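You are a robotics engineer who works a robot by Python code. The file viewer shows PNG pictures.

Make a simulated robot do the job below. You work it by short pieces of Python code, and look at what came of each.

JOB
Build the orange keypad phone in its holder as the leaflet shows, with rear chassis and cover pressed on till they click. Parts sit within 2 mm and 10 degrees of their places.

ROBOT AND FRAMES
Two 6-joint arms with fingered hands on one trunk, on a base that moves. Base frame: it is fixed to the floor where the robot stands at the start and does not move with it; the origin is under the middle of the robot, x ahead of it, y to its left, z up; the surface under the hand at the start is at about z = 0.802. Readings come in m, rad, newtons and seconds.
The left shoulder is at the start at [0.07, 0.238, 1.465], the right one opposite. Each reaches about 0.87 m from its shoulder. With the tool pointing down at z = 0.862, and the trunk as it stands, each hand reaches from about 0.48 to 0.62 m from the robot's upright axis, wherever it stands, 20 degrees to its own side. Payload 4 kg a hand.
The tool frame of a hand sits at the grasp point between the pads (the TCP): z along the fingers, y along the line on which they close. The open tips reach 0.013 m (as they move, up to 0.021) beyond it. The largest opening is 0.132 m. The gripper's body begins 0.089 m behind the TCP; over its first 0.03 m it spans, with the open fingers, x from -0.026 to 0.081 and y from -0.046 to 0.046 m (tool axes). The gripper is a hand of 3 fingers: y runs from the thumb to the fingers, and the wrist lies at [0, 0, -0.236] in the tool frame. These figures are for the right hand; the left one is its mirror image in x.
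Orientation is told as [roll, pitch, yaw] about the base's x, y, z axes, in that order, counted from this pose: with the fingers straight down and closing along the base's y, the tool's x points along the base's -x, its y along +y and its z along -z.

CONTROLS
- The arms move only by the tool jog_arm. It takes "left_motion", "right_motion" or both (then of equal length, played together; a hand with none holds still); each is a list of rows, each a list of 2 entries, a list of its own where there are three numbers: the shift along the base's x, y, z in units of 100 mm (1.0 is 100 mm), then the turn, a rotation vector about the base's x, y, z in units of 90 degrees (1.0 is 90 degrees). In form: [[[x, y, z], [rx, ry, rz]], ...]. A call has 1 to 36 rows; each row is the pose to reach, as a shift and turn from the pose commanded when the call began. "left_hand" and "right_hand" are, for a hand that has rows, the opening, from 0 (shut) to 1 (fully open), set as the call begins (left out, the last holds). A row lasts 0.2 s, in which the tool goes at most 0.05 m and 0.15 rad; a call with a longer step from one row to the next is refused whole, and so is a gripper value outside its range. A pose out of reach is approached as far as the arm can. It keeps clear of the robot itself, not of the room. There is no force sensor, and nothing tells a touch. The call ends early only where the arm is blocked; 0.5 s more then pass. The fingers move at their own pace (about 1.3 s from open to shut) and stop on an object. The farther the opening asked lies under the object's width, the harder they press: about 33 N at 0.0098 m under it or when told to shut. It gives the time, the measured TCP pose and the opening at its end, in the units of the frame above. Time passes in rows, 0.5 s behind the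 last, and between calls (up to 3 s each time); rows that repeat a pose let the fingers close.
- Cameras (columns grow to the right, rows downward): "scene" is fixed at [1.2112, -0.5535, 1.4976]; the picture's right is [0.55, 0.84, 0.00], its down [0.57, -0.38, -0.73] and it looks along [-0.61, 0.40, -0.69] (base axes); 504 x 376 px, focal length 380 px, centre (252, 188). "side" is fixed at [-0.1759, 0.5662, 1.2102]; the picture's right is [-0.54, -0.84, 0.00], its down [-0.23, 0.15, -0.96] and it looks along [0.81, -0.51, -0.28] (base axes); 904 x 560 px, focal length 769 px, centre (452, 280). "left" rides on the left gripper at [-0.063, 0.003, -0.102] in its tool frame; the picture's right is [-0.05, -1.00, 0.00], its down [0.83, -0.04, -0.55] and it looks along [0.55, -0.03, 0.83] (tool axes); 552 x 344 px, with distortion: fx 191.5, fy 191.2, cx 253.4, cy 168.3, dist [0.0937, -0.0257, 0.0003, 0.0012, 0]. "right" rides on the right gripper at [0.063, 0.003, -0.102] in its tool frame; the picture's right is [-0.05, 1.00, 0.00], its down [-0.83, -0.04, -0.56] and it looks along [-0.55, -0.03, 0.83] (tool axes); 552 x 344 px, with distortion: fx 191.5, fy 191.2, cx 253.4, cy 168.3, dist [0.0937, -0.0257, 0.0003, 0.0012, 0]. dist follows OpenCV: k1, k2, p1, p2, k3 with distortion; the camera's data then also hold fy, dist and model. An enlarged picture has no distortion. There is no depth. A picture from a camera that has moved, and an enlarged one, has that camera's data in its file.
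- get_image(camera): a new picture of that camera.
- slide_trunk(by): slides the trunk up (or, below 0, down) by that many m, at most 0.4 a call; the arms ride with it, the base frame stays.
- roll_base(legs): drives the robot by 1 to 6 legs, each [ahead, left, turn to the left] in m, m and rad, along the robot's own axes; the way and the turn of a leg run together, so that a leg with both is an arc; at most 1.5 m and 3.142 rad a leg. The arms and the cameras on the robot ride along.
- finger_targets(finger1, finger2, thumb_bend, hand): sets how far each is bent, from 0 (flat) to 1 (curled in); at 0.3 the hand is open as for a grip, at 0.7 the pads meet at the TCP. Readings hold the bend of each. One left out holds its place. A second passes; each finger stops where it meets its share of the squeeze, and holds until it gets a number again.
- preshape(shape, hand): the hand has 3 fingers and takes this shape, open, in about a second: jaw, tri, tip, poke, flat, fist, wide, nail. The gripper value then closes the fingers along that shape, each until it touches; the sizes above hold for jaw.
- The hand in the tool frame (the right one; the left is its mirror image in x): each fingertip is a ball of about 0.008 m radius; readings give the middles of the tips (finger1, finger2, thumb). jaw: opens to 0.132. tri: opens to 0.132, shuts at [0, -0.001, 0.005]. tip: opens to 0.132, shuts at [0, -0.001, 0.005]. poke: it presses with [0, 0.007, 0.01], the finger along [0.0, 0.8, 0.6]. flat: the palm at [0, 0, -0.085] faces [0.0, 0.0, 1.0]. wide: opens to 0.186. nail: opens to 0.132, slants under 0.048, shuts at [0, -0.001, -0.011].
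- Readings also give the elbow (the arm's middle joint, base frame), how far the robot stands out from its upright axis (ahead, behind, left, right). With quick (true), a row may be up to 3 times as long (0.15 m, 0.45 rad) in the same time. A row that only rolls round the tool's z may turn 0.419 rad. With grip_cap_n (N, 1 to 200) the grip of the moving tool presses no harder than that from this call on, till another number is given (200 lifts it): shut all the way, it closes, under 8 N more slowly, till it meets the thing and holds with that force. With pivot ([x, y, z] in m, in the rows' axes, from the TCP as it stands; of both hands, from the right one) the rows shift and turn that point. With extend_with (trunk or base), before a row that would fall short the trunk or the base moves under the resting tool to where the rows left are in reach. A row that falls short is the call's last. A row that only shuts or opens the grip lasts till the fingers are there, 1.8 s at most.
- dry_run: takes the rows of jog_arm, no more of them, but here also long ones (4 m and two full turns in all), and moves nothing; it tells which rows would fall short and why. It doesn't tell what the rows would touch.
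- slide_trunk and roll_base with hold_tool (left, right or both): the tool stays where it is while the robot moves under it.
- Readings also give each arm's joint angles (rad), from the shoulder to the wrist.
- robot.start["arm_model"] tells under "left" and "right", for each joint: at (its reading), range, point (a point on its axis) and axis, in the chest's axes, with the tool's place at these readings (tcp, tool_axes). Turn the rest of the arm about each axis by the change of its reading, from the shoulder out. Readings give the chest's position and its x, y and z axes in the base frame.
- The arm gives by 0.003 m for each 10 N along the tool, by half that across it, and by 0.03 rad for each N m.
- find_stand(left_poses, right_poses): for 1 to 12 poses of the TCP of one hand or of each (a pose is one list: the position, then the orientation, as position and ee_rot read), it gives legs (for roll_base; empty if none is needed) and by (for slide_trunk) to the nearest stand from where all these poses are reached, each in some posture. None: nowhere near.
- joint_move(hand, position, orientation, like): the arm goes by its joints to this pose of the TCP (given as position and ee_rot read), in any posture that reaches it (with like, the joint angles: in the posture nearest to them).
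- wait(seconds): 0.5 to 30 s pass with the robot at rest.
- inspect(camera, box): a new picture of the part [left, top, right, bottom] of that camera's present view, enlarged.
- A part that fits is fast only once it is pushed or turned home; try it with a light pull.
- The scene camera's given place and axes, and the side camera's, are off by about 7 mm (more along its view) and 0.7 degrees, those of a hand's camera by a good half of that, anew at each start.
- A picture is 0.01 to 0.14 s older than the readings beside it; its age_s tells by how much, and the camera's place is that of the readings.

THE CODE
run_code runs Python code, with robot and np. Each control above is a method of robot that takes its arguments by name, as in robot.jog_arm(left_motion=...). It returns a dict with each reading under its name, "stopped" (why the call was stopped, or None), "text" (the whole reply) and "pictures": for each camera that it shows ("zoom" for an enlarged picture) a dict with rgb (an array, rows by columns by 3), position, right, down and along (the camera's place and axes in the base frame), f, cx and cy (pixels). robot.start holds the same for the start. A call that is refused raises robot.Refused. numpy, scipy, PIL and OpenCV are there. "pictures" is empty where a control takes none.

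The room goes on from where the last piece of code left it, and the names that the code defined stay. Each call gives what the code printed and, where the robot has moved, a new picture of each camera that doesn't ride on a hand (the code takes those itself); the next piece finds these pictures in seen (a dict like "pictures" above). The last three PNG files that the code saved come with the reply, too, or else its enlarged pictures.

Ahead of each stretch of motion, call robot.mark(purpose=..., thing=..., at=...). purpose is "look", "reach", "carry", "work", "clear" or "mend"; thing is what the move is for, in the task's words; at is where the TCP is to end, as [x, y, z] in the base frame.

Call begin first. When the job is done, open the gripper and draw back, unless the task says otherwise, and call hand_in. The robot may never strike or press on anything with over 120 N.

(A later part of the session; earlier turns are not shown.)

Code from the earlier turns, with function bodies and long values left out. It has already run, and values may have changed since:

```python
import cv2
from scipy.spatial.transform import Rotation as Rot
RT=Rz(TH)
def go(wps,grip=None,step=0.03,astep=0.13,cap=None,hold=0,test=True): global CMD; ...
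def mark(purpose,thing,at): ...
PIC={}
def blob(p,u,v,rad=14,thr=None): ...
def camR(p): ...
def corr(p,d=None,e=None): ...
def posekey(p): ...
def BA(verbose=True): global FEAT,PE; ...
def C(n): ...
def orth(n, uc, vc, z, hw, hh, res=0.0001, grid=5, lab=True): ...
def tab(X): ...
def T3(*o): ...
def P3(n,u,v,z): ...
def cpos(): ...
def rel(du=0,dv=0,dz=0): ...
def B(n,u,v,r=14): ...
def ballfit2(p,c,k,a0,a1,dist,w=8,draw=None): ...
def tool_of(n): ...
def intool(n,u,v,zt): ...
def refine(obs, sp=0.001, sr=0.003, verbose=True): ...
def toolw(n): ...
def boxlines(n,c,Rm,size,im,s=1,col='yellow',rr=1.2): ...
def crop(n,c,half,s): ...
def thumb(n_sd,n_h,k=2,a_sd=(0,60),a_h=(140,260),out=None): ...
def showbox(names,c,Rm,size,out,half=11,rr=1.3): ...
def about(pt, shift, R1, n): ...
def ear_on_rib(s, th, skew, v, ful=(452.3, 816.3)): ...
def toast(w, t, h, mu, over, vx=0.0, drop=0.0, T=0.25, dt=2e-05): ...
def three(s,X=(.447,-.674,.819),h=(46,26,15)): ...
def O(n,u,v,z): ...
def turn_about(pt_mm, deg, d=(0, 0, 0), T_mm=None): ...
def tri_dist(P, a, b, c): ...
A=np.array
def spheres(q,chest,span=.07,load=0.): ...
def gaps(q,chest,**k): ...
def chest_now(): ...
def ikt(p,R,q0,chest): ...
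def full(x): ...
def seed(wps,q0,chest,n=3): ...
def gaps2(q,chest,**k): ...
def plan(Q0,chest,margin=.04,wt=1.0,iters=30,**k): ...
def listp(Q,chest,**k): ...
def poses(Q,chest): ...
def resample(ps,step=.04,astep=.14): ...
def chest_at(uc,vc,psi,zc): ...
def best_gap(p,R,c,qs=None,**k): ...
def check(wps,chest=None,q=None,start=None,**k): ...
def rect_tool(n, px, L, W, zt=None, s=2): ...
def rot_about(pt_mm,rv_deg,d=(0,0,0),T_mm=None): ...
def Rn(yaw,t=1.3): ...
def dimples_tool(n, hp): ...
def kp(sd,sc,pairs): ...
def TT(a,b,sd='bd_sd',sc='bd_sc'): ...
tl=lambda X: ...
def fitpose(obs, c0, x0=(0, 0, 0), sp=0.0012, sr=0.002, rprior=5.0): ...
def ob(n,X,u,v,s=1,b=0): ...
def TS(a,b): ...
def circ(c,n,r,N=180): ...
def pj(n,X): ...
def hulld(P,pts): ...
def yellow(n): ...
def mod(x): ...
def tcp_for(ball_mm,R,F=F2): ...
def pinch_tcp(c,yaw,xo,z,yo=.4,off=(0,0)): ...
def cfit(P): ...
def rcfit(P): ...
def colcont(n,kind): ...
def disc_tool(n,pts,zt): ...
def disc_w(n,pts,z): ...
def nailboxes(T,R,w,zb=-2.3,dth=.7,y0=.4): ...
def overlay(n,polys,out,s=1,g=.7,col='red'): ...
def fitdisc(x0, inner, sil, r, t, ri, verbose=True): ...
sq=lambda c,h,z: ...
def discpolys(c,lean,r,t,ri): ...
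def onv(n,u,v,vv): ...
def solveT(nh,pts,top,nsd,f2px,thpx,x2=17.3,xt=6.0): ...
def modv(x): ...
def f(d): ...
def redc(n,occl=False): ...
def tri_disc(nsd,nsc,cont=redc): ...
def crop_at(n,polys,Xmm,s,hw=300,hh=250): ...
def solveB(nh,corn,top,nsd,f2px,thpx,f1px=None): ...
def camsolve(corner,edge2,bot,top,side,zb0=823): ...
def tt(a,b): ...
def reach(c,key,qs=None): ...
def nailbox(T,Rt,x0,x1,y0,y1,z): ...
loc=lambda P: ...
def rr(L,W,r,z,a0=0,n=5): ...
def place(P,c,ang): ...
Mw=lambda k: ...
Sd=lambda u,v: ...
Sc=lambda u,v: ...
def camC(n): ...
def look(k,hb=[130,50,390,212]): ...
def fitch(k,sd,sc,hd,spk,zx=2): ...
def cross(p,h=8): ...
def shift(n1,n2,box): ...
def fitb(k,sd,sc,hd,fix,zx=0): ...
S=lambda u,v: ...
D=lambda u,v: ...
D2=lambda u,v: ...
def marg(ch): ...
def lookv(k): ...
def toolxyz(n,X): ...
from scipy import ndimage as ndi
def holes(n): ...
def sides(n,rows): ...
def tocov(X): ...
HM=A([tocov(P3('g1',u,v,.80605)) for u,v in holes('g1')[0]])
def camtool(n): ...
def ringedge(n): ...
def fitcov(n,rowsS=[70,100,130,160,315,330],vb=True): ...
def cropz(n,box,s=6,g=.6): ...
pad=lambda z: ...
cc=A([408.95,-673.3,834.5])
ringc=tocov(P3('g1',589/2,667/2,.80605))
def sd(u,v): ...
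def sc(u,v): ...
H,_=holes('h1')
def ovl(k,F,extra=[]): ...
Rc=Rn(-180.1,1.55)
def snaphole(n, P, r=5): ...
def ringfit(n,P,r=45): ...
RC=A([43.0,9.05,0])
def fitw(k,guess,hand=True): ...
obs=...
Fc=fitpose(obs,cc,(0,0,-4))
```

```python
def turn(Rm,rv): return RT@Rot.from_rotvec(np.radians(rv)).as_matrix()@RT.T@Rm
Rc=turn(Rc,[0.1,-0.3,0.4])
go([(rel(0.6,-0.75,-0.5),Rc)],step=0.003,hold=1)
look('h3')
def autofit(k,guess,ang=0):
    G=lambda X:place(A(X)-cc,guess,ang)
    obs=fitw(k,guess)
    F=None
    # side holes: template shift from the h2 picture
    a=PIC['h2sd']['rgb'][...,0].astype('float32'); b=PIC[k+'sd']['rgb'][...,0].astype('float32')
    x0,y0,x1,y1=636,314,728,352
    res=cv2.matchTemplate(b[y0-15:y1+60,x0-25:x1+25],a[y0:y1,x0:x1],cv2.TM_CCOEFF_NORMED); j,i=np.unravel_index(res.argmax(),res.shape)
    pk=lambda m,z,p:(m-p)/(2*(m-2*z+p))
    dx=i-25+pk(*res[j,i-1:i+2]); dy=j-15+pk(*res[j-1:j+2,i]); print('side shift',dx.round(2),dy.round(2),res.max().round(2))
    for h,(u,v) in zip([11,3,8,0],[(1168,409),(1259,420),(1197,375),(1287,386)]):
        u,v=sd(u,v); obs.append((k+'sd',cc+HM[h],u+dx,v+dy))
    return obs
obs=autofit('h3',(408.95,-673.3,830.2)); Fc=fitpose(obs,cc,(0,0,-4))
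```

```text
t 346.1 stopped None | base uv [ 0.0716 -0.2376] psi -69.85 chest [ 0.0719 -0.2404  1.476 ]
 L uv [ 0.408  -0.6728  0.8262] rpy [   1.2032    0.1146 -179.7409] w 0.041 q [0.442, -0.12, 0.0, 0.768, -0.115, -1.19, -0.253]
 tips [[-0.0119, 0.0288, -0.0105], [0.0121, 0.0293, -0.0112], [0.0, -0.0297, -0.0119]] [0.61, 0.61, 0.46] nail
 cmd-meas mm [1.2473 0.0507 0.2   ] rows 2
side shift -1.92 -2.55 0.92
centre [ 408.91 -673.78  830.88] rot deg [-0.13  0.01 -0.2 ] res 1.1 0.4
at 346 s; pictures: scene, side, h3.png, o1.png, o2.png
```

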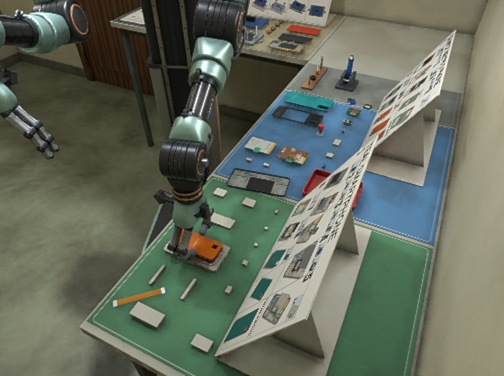

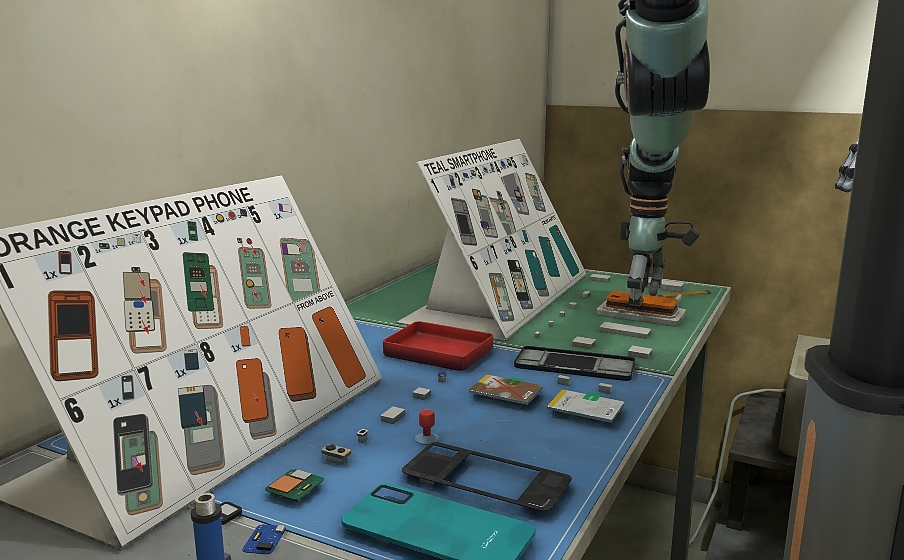

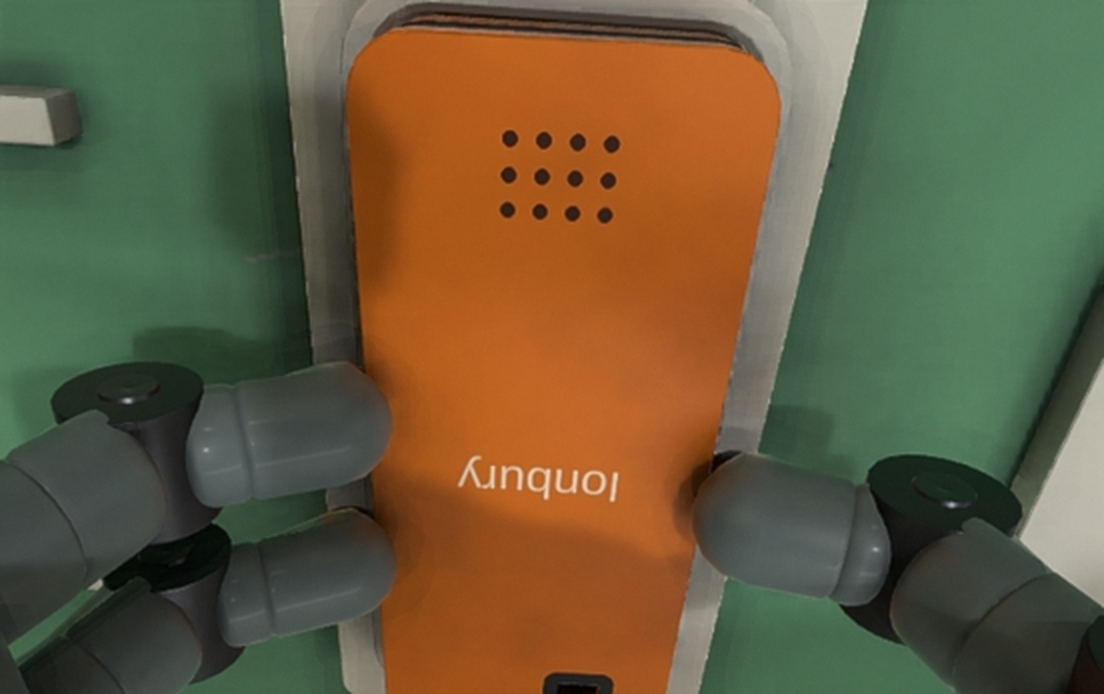

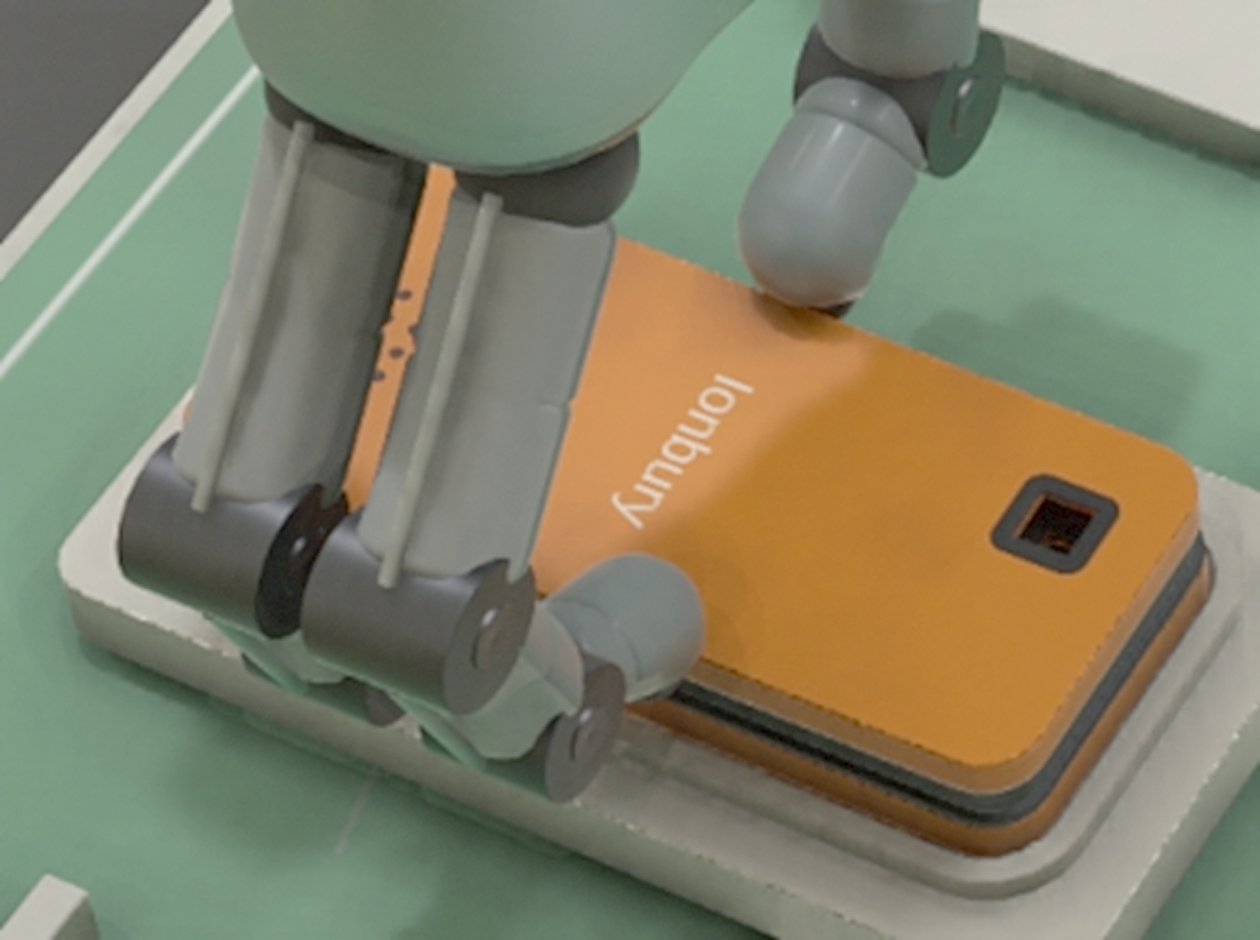

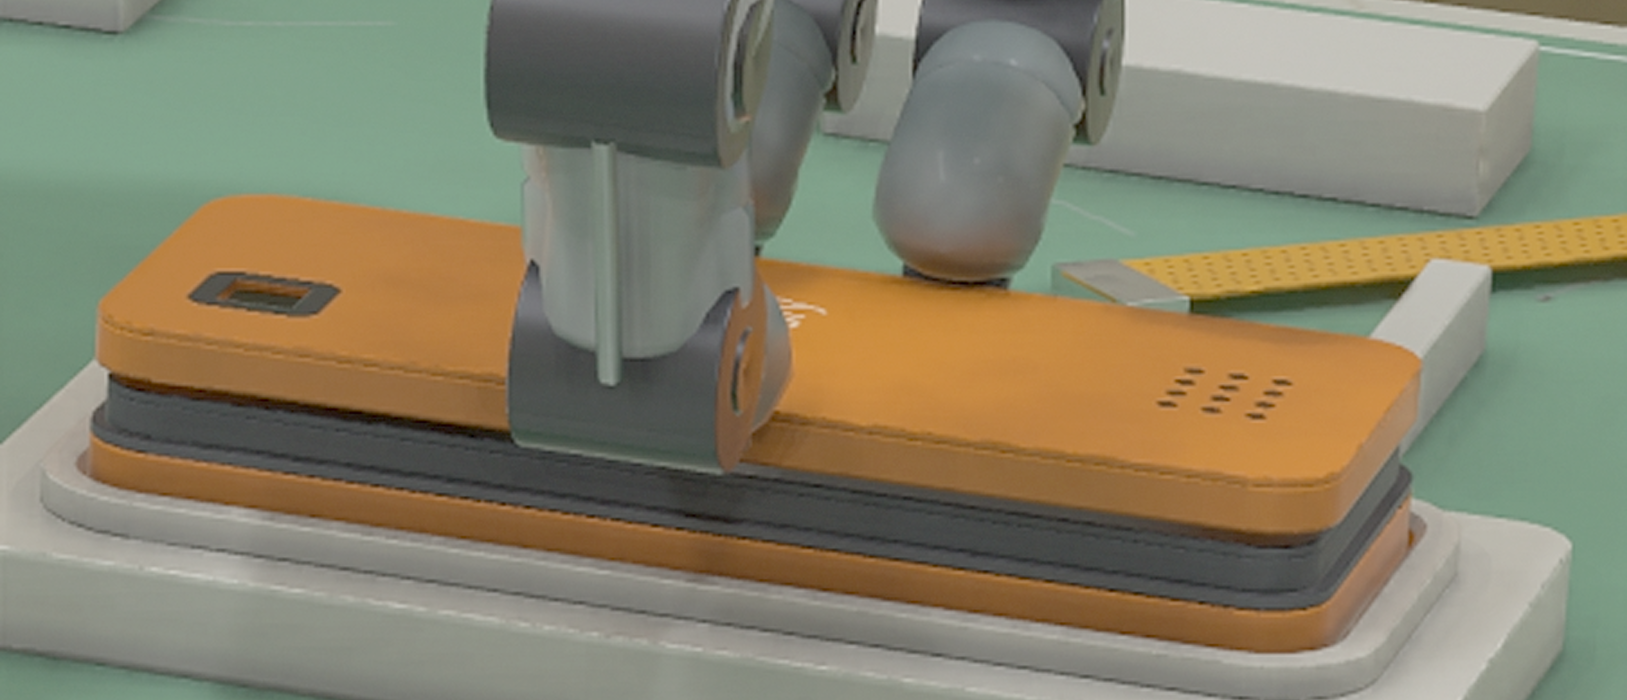

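```python
go([(rel(0.3,0.05,-3.2),Rc)],step=0.0016,hold=1)
look('h4'); fitcov('h4')
obs=autofit('h4',(408.95,-673.3,827.7)); Fc=fitpose(obs,cc,(0,0,-7))
```

```text
t 346.9 stopped None | base uv [ 0.0716 -0.2376] psi -69.85 chest [ 0.0719 -0.2401  1.476 ]
 L uv [ 0.4086 -0.673   0.8226] rpy [   1.2032    0.0573 -179.7409] w 0.041 q [0.45, -0.119, 0.0, 0.742, -0.112, -1.173, -0.253]
 tips [[-0.0119, 0.0288, -0.0105], [0.0121, 0.0293, -0.0112], [0.0, -0.0297, -0.0119]] [0.62, 0.61, 0.46] nail
 cmd-meas mm [0.8939 0.371  0.6   ] rows 4
h4 centre [ 0.22  1.37 -3.58] rot [ 1.48 -1.05  0.07] top at f1,f2,th [np.float64(-3.18), np.float64(-2.74), np.float64(-4.2)] res 0.12
side shift -5.94 11.47 0.92
centre [ 409.33 -673.67  828.13] rot deg [-0.1   0.52 -0.26] res 1.2 0.43
at 347 s; pictures: scene, side, h4.png, o1.png, o2.png
```

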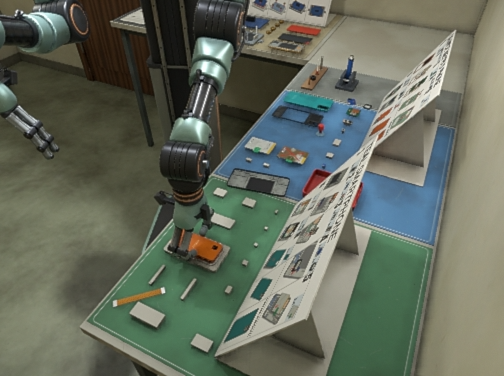

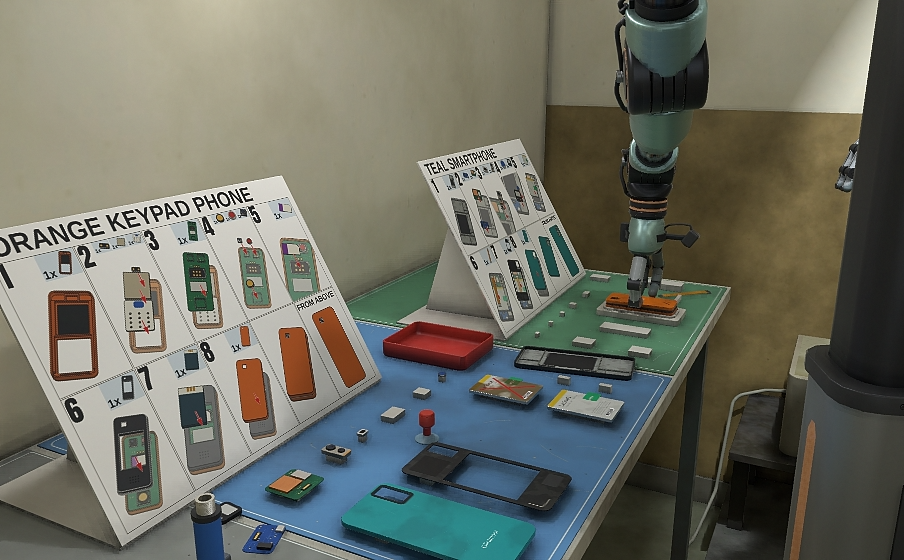

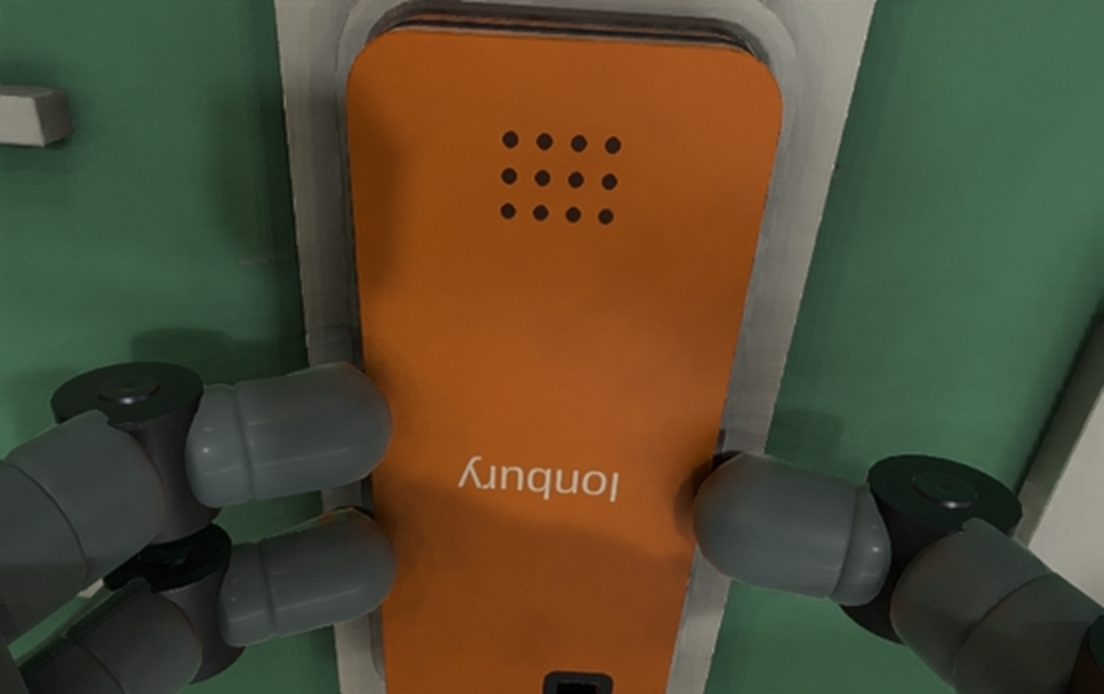

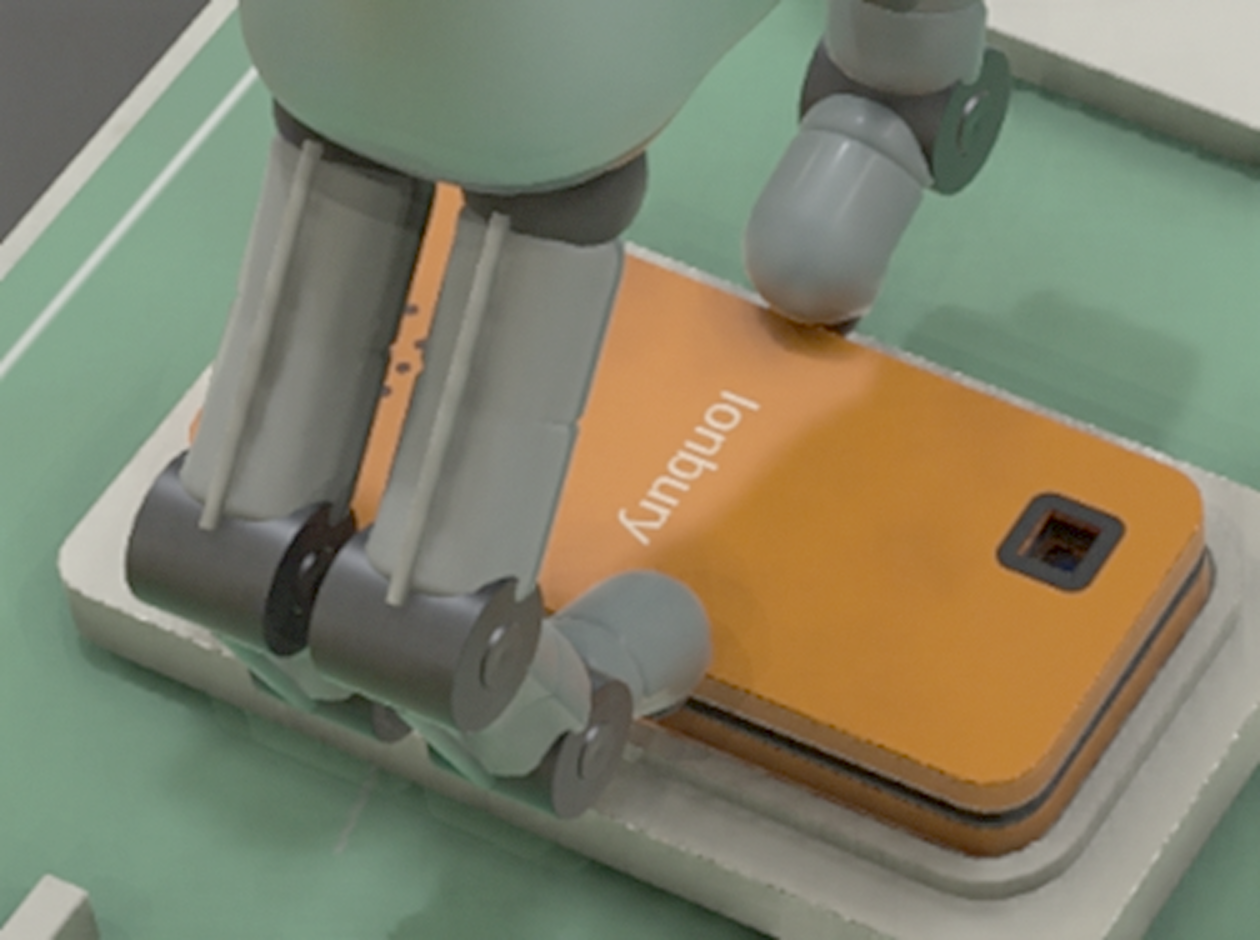

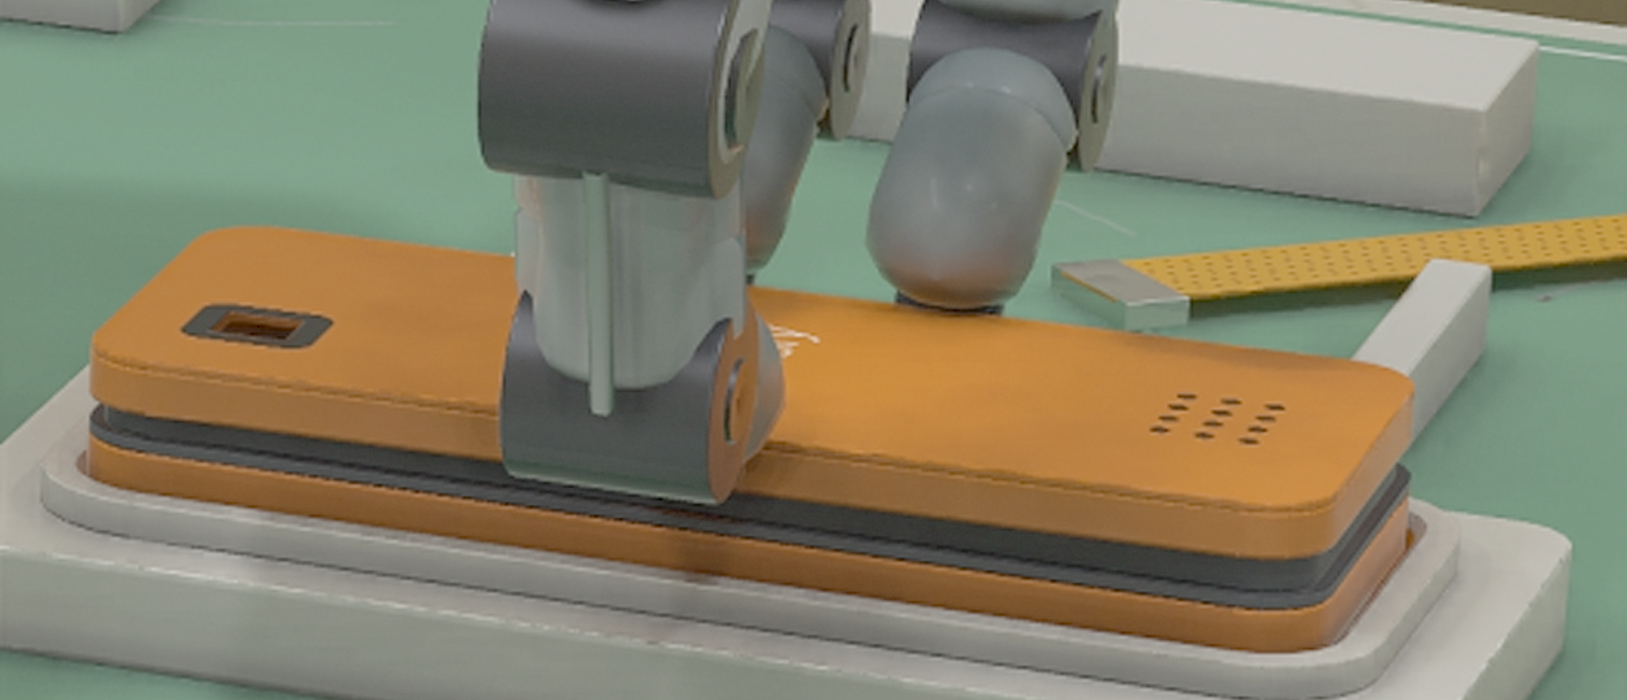

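```python
go([(rel(-0.45,0.35,-0.6),Rc),(rel(-0.45,0.35,-3.2),Rc)],step=0.0014,hold=1)
look('h5'); fitcov('h5')
obs=autofit('h5',(408.95,-673.3,825.5)); Fc=fitpose(obs,cc,(0,0,-9))
```

```text
t 347.8 stopped None | base uv [ 0.0716 -0.2376] psi -69.85 chest [ 0.0707 -0.2394  1.4752]
 L uv [ 0.4074 -0.6723  0.8205] rpy [   1.3178    0.1146 -179.7409] w 0.0413 q [0.456, -0.119, 0.0, 0.724, -0.113, -1.161, -0.251]
 tips [[-0.0119, 0.0288, -0.0105], [0.0121, 0.0293, -0.0112], [0.0, -0.0297, -0.0119]] [0.62, 0.61, 0.46] nail
 cmd-meas mm [ 1.6489  0.0083 -0.5   ] rows 4
h5 centre [ 0.21  1.46 -3.71] rot [ 1.62 -0.45  0.1 ] top at f1,f2,th [np.float64(-3.12), np.float64(-2.93), np.float64(-4.39)] res 0.11
side shift -4.57 30.4 0.92
centre [ 408.83 -673.4   825.45] rot deg [ 0.04  0.04 -0.3 ] res 1.1 0.43
at 348 s; pictures: scene, side, h5.png, o1.png, o2.png
```

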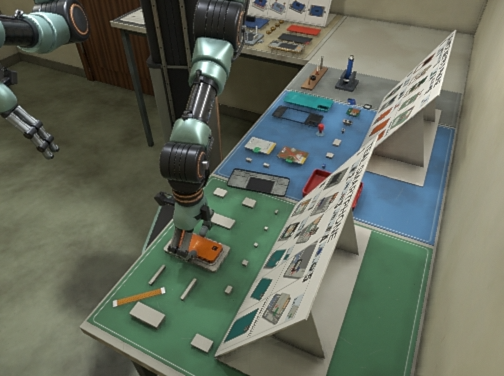

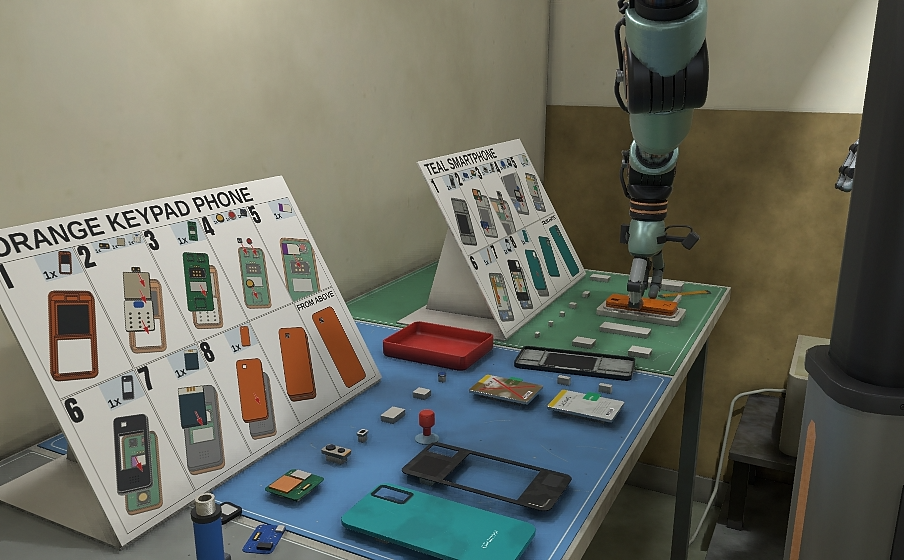

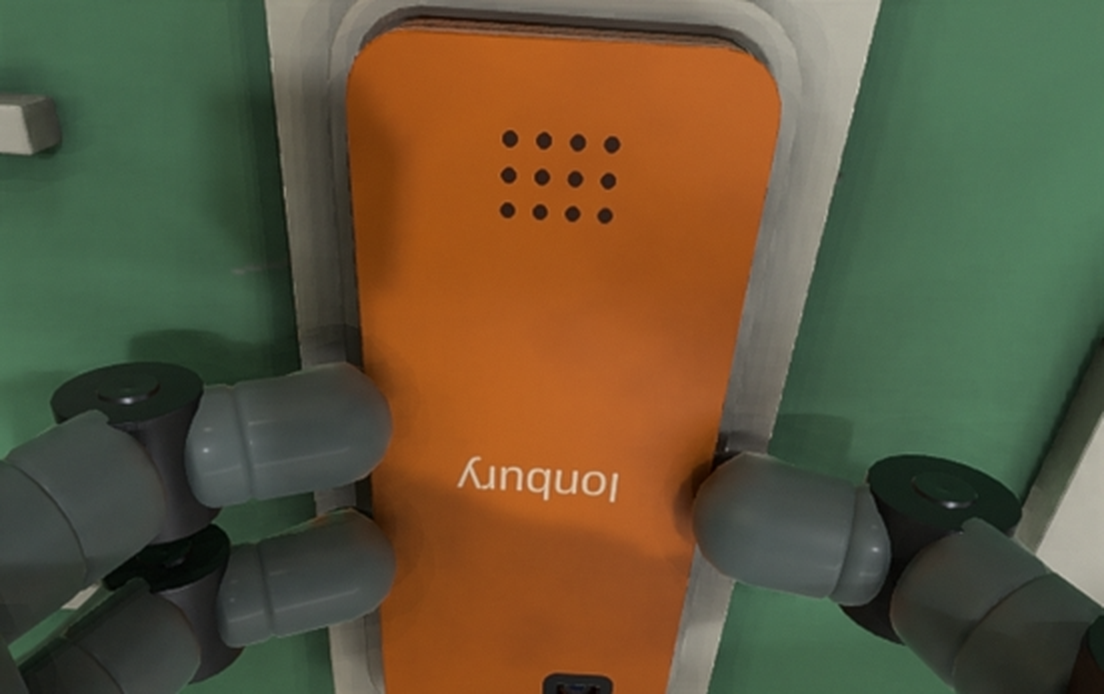

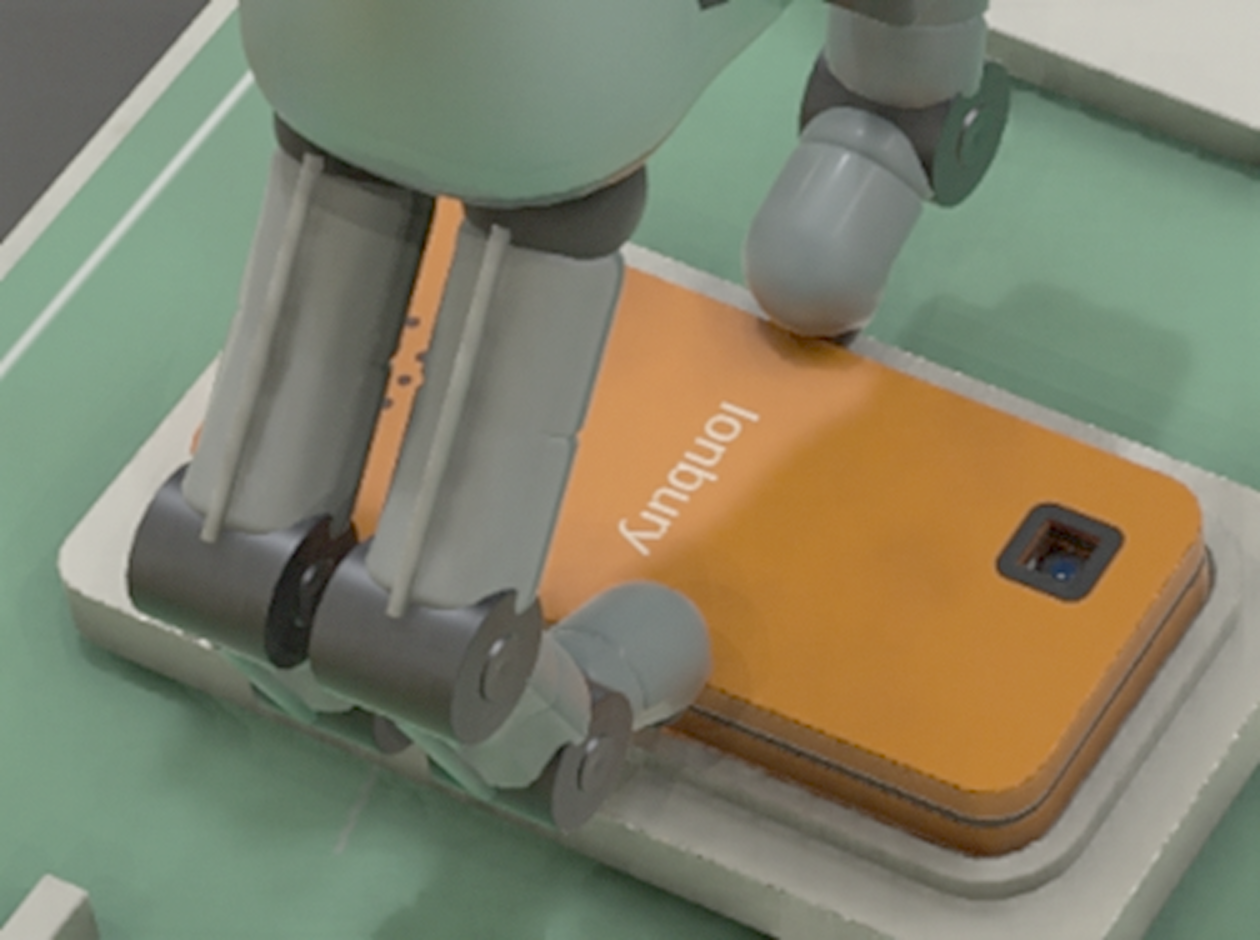

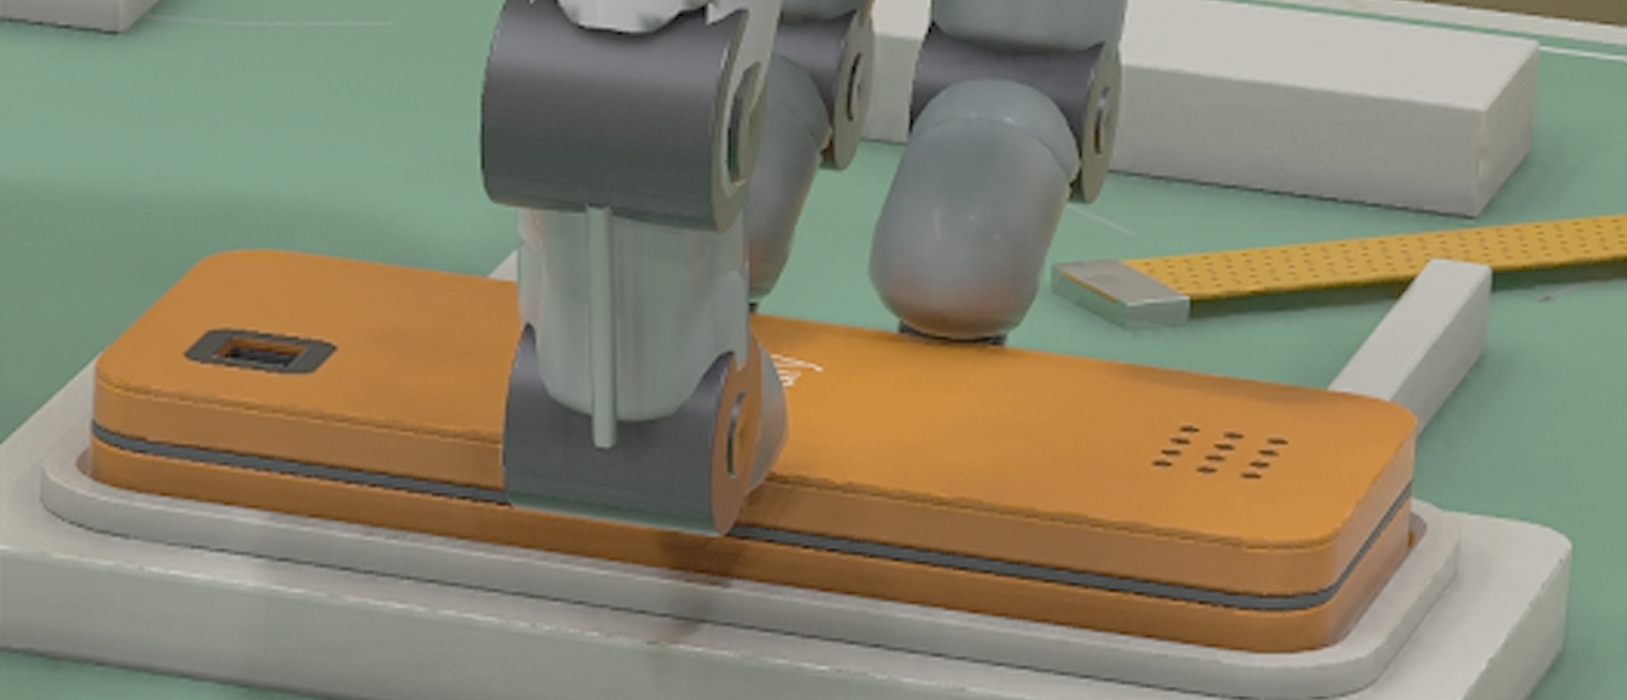

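```python
mark('clear','cover',(0.409,-0.6723,0.826))
go([(rel(0,0,0),Rc)],grip=0.352,hold=1)
go([(rel(0,-0.3,3),Rc),(rel(0,-0.6,6.5),Rc)],step=0.004)
look('h6')
obs=autofit('h6',(408.95,-673.3,825.5)); Fc=fitpose(obs,cc,(0,0,-9))
```

```text
t 349.1 stopped None | base uv [ 0.0716 -0.2376] psi -69.85 chest [ 0.0708 -0.2394  1.4751]
 L uv [ 0.4072 -0.6718  0.8199] rpy [   1.3178    0.0573 -179.7409] w 0.0446 q [0.456, -0.119, 0.0, 0.723, -0.112, -1.159, -0.251]
 tips [[-0.0119, 0.0299, -0.0119], [0.0116, 0.031, -0.0109], [0.0006, -0.0307, -0.0119]] [0.61, 0.6, 0.43] nail
 cmd-meas mm [ 1.8405 -0.4535  0.1   ] rows 2
t 350.1 stopped None | base uv [ 0.0716 -0.2376] psi -69.85 chest [ 0.071  -0.2398  1.4751]
 L uv [ 0.4075 -0.6725  0.8264] rpy [   1.2032    0.1146 -179.7409] w 0.0485 q [0.442, -0.12, 0.0, 0.768, -0.115, -1.19, -0.253]
 tips [[-0.0126, 0.0321, -0.0106], [0.0116, 0.031, -0.0109], [0.0002, -0.0322, -0.0125]] [0.59, 0.6, 0.42] nail
 cmd-meas mm [ 1.5277 -0.4038  0.1   ] rows 2
side shift -4.17 29.43 0.93
centre [ 408.88 -674.03  825.47] rot deg [ 0.06  0.02 -0.41] res 1.1 0.42
at 350 s; pictures: scene, side, h6.png, o1.png, o2.png
```

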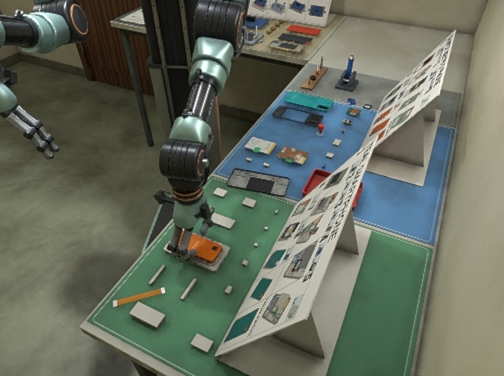

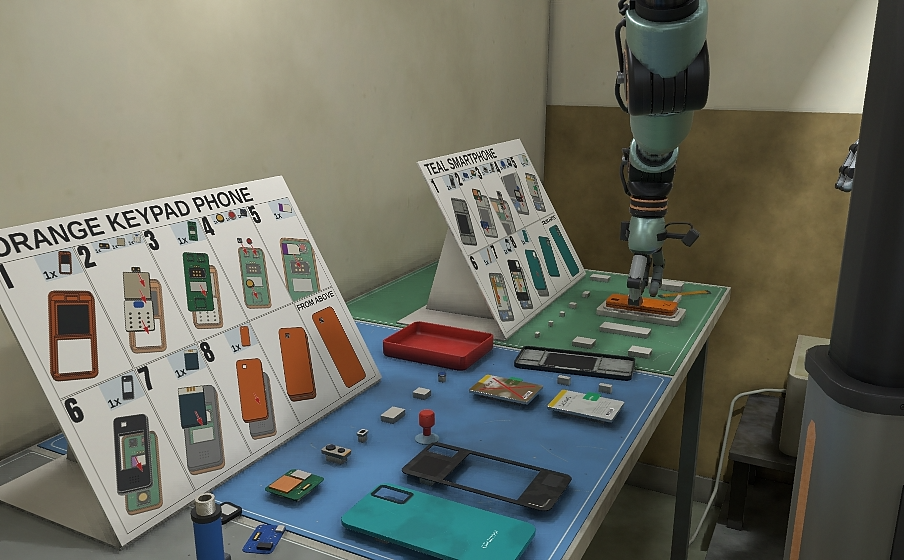

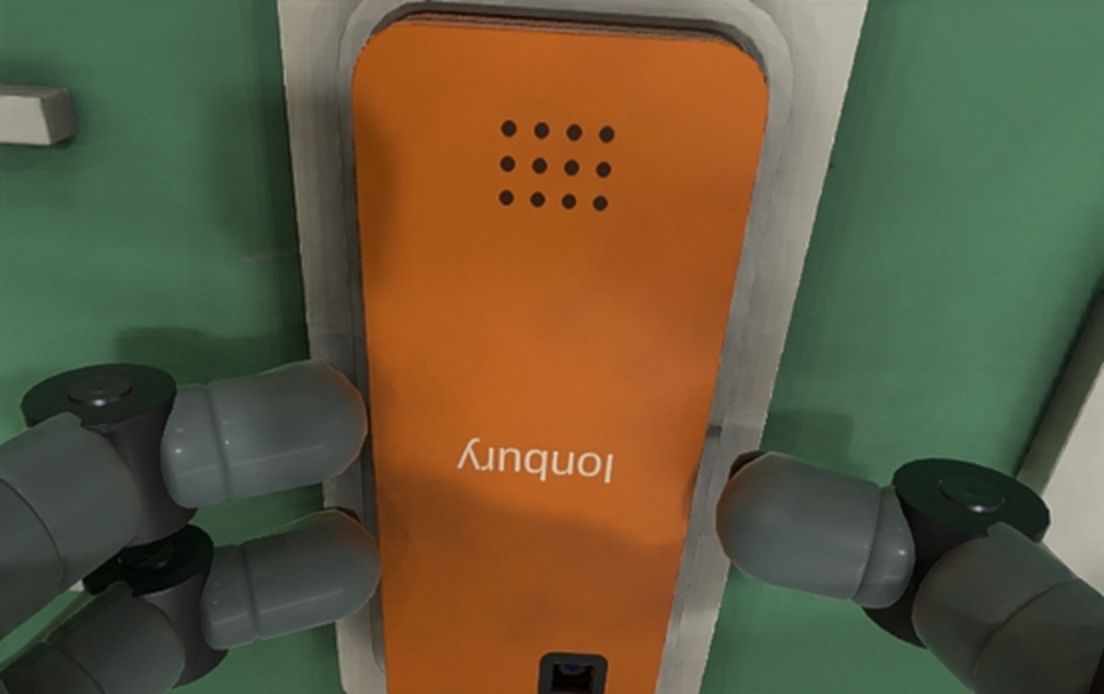

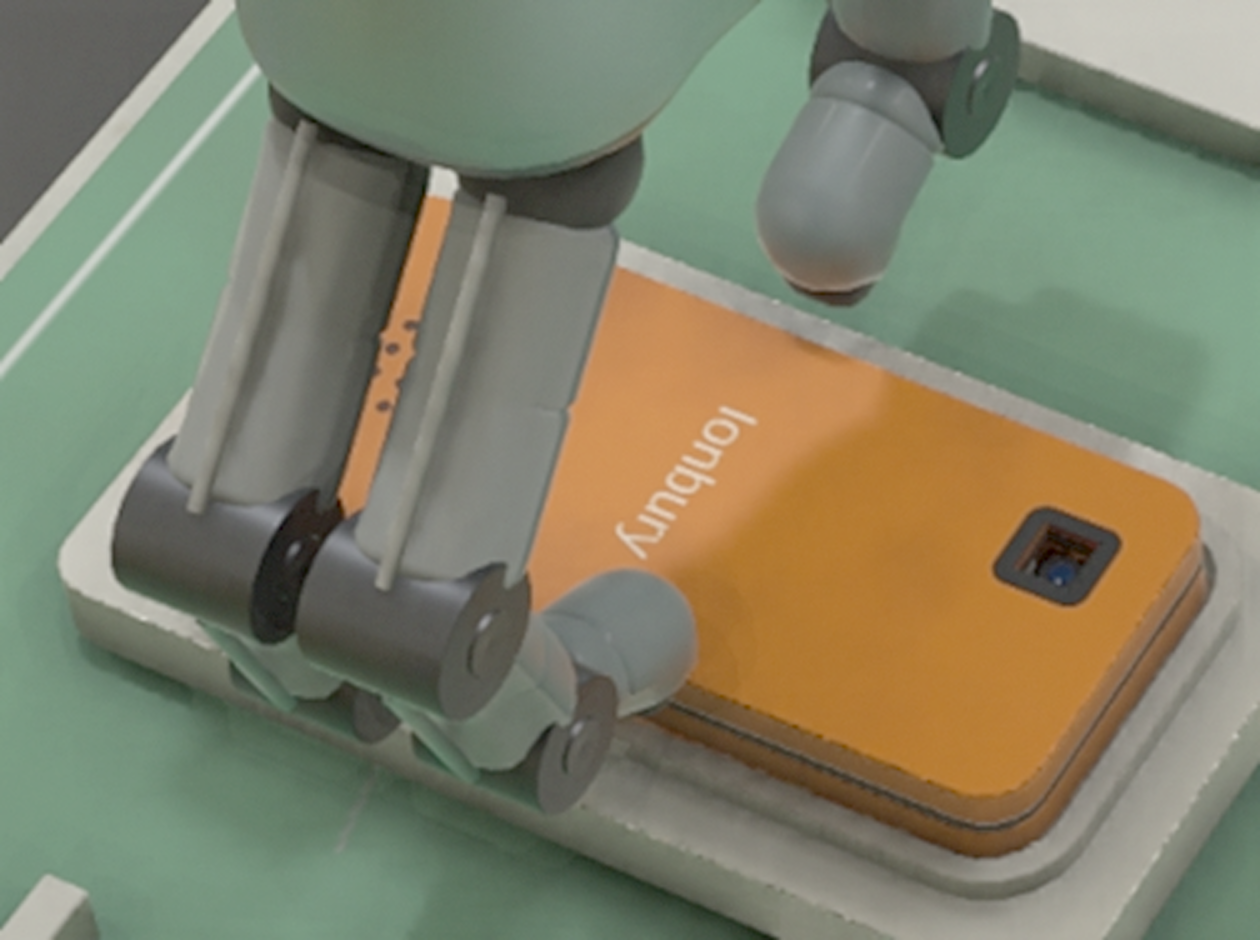

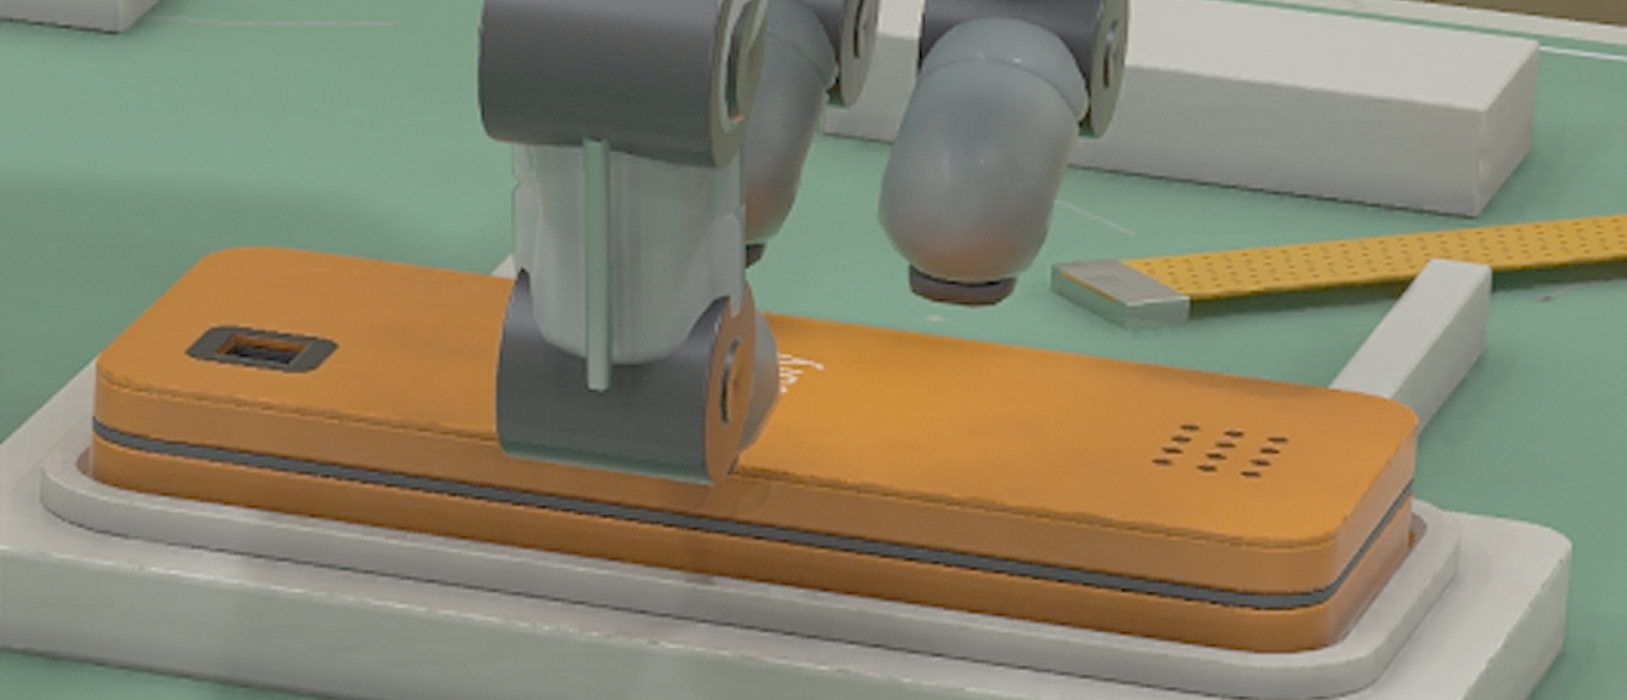

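```python
mark('work','cover',(0.409,-0.6733,0.8225))
Rp=Rn(-180.1,1.3)
go([(rel(0,-0.6,0),Rp)],grip=0.17,cap=20,hold=1)
print(cpos())
p=cpos()
go([(A([p[0],p[1],0.8215]),Rp),(A([p[0],p[1],0.8135]),Rp)],step=0.002,hold=2)
look('h7')
obs=autofit('h7',(408.9,-674,825.3)); Fc=fitpose(obs,cc,(0,0,-9))
```

```text
t 351.0 stopped None | base uv [ 0.0716 -0.2376] psi -69.85 chest [ 0.0718 -0.2405  1.4757]
 L uv [ 0.4074 -0.673   0.8264] rpy [   1.2605    0.1719 -180.3139] w 0.0261 q [0.445, -0.122, 0.0, 0.763, -0.115, -1.19, -0.262]
 tips [[-0.0108, 0.02, -0.0105], [0.0124, 0.0188, -0.0112], [-0.0001, -0.0229, -0.0119]] [0.69, 0.69, 0.51] nail
 cmd-meas mm [ 1.6101 -0.4716  0.1   ] rows 2
[ 0.4091 -0.6735  0.8265]
t 353.3 stopped None | base uv [ 0.0716 -0.2377] psi -69.85 chest [ 0.0693 -0.2385  1.4758]
 L uv [ 0.4078 -0.6757  0.8198] rpy [   1.3751    0.3438 -180.2566] w 0.0228 q [0.482, -0.119, 0.0, 0.679, -0.112, -1.138, -0.255]
 tips [[-0.0125, 0.0166, -0.0133], [0.0117, 0.0156, -0.0133], [-0.0005, -0.0165, -0.0153]] [0.71, 0.71, 0.53] nail
 cmd-meas mm [ 1.2158  2.2013 -6.3   ] rows 9
side shift -3.91 30.08 0.96
centre [ 408.88 -674.15  825.3 ] rot deg [ 0.07  0.01 -0.29] res 1.1 0.4
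at 353 s; pictures: scene, side, h7.png, o1.png, o2.png
```

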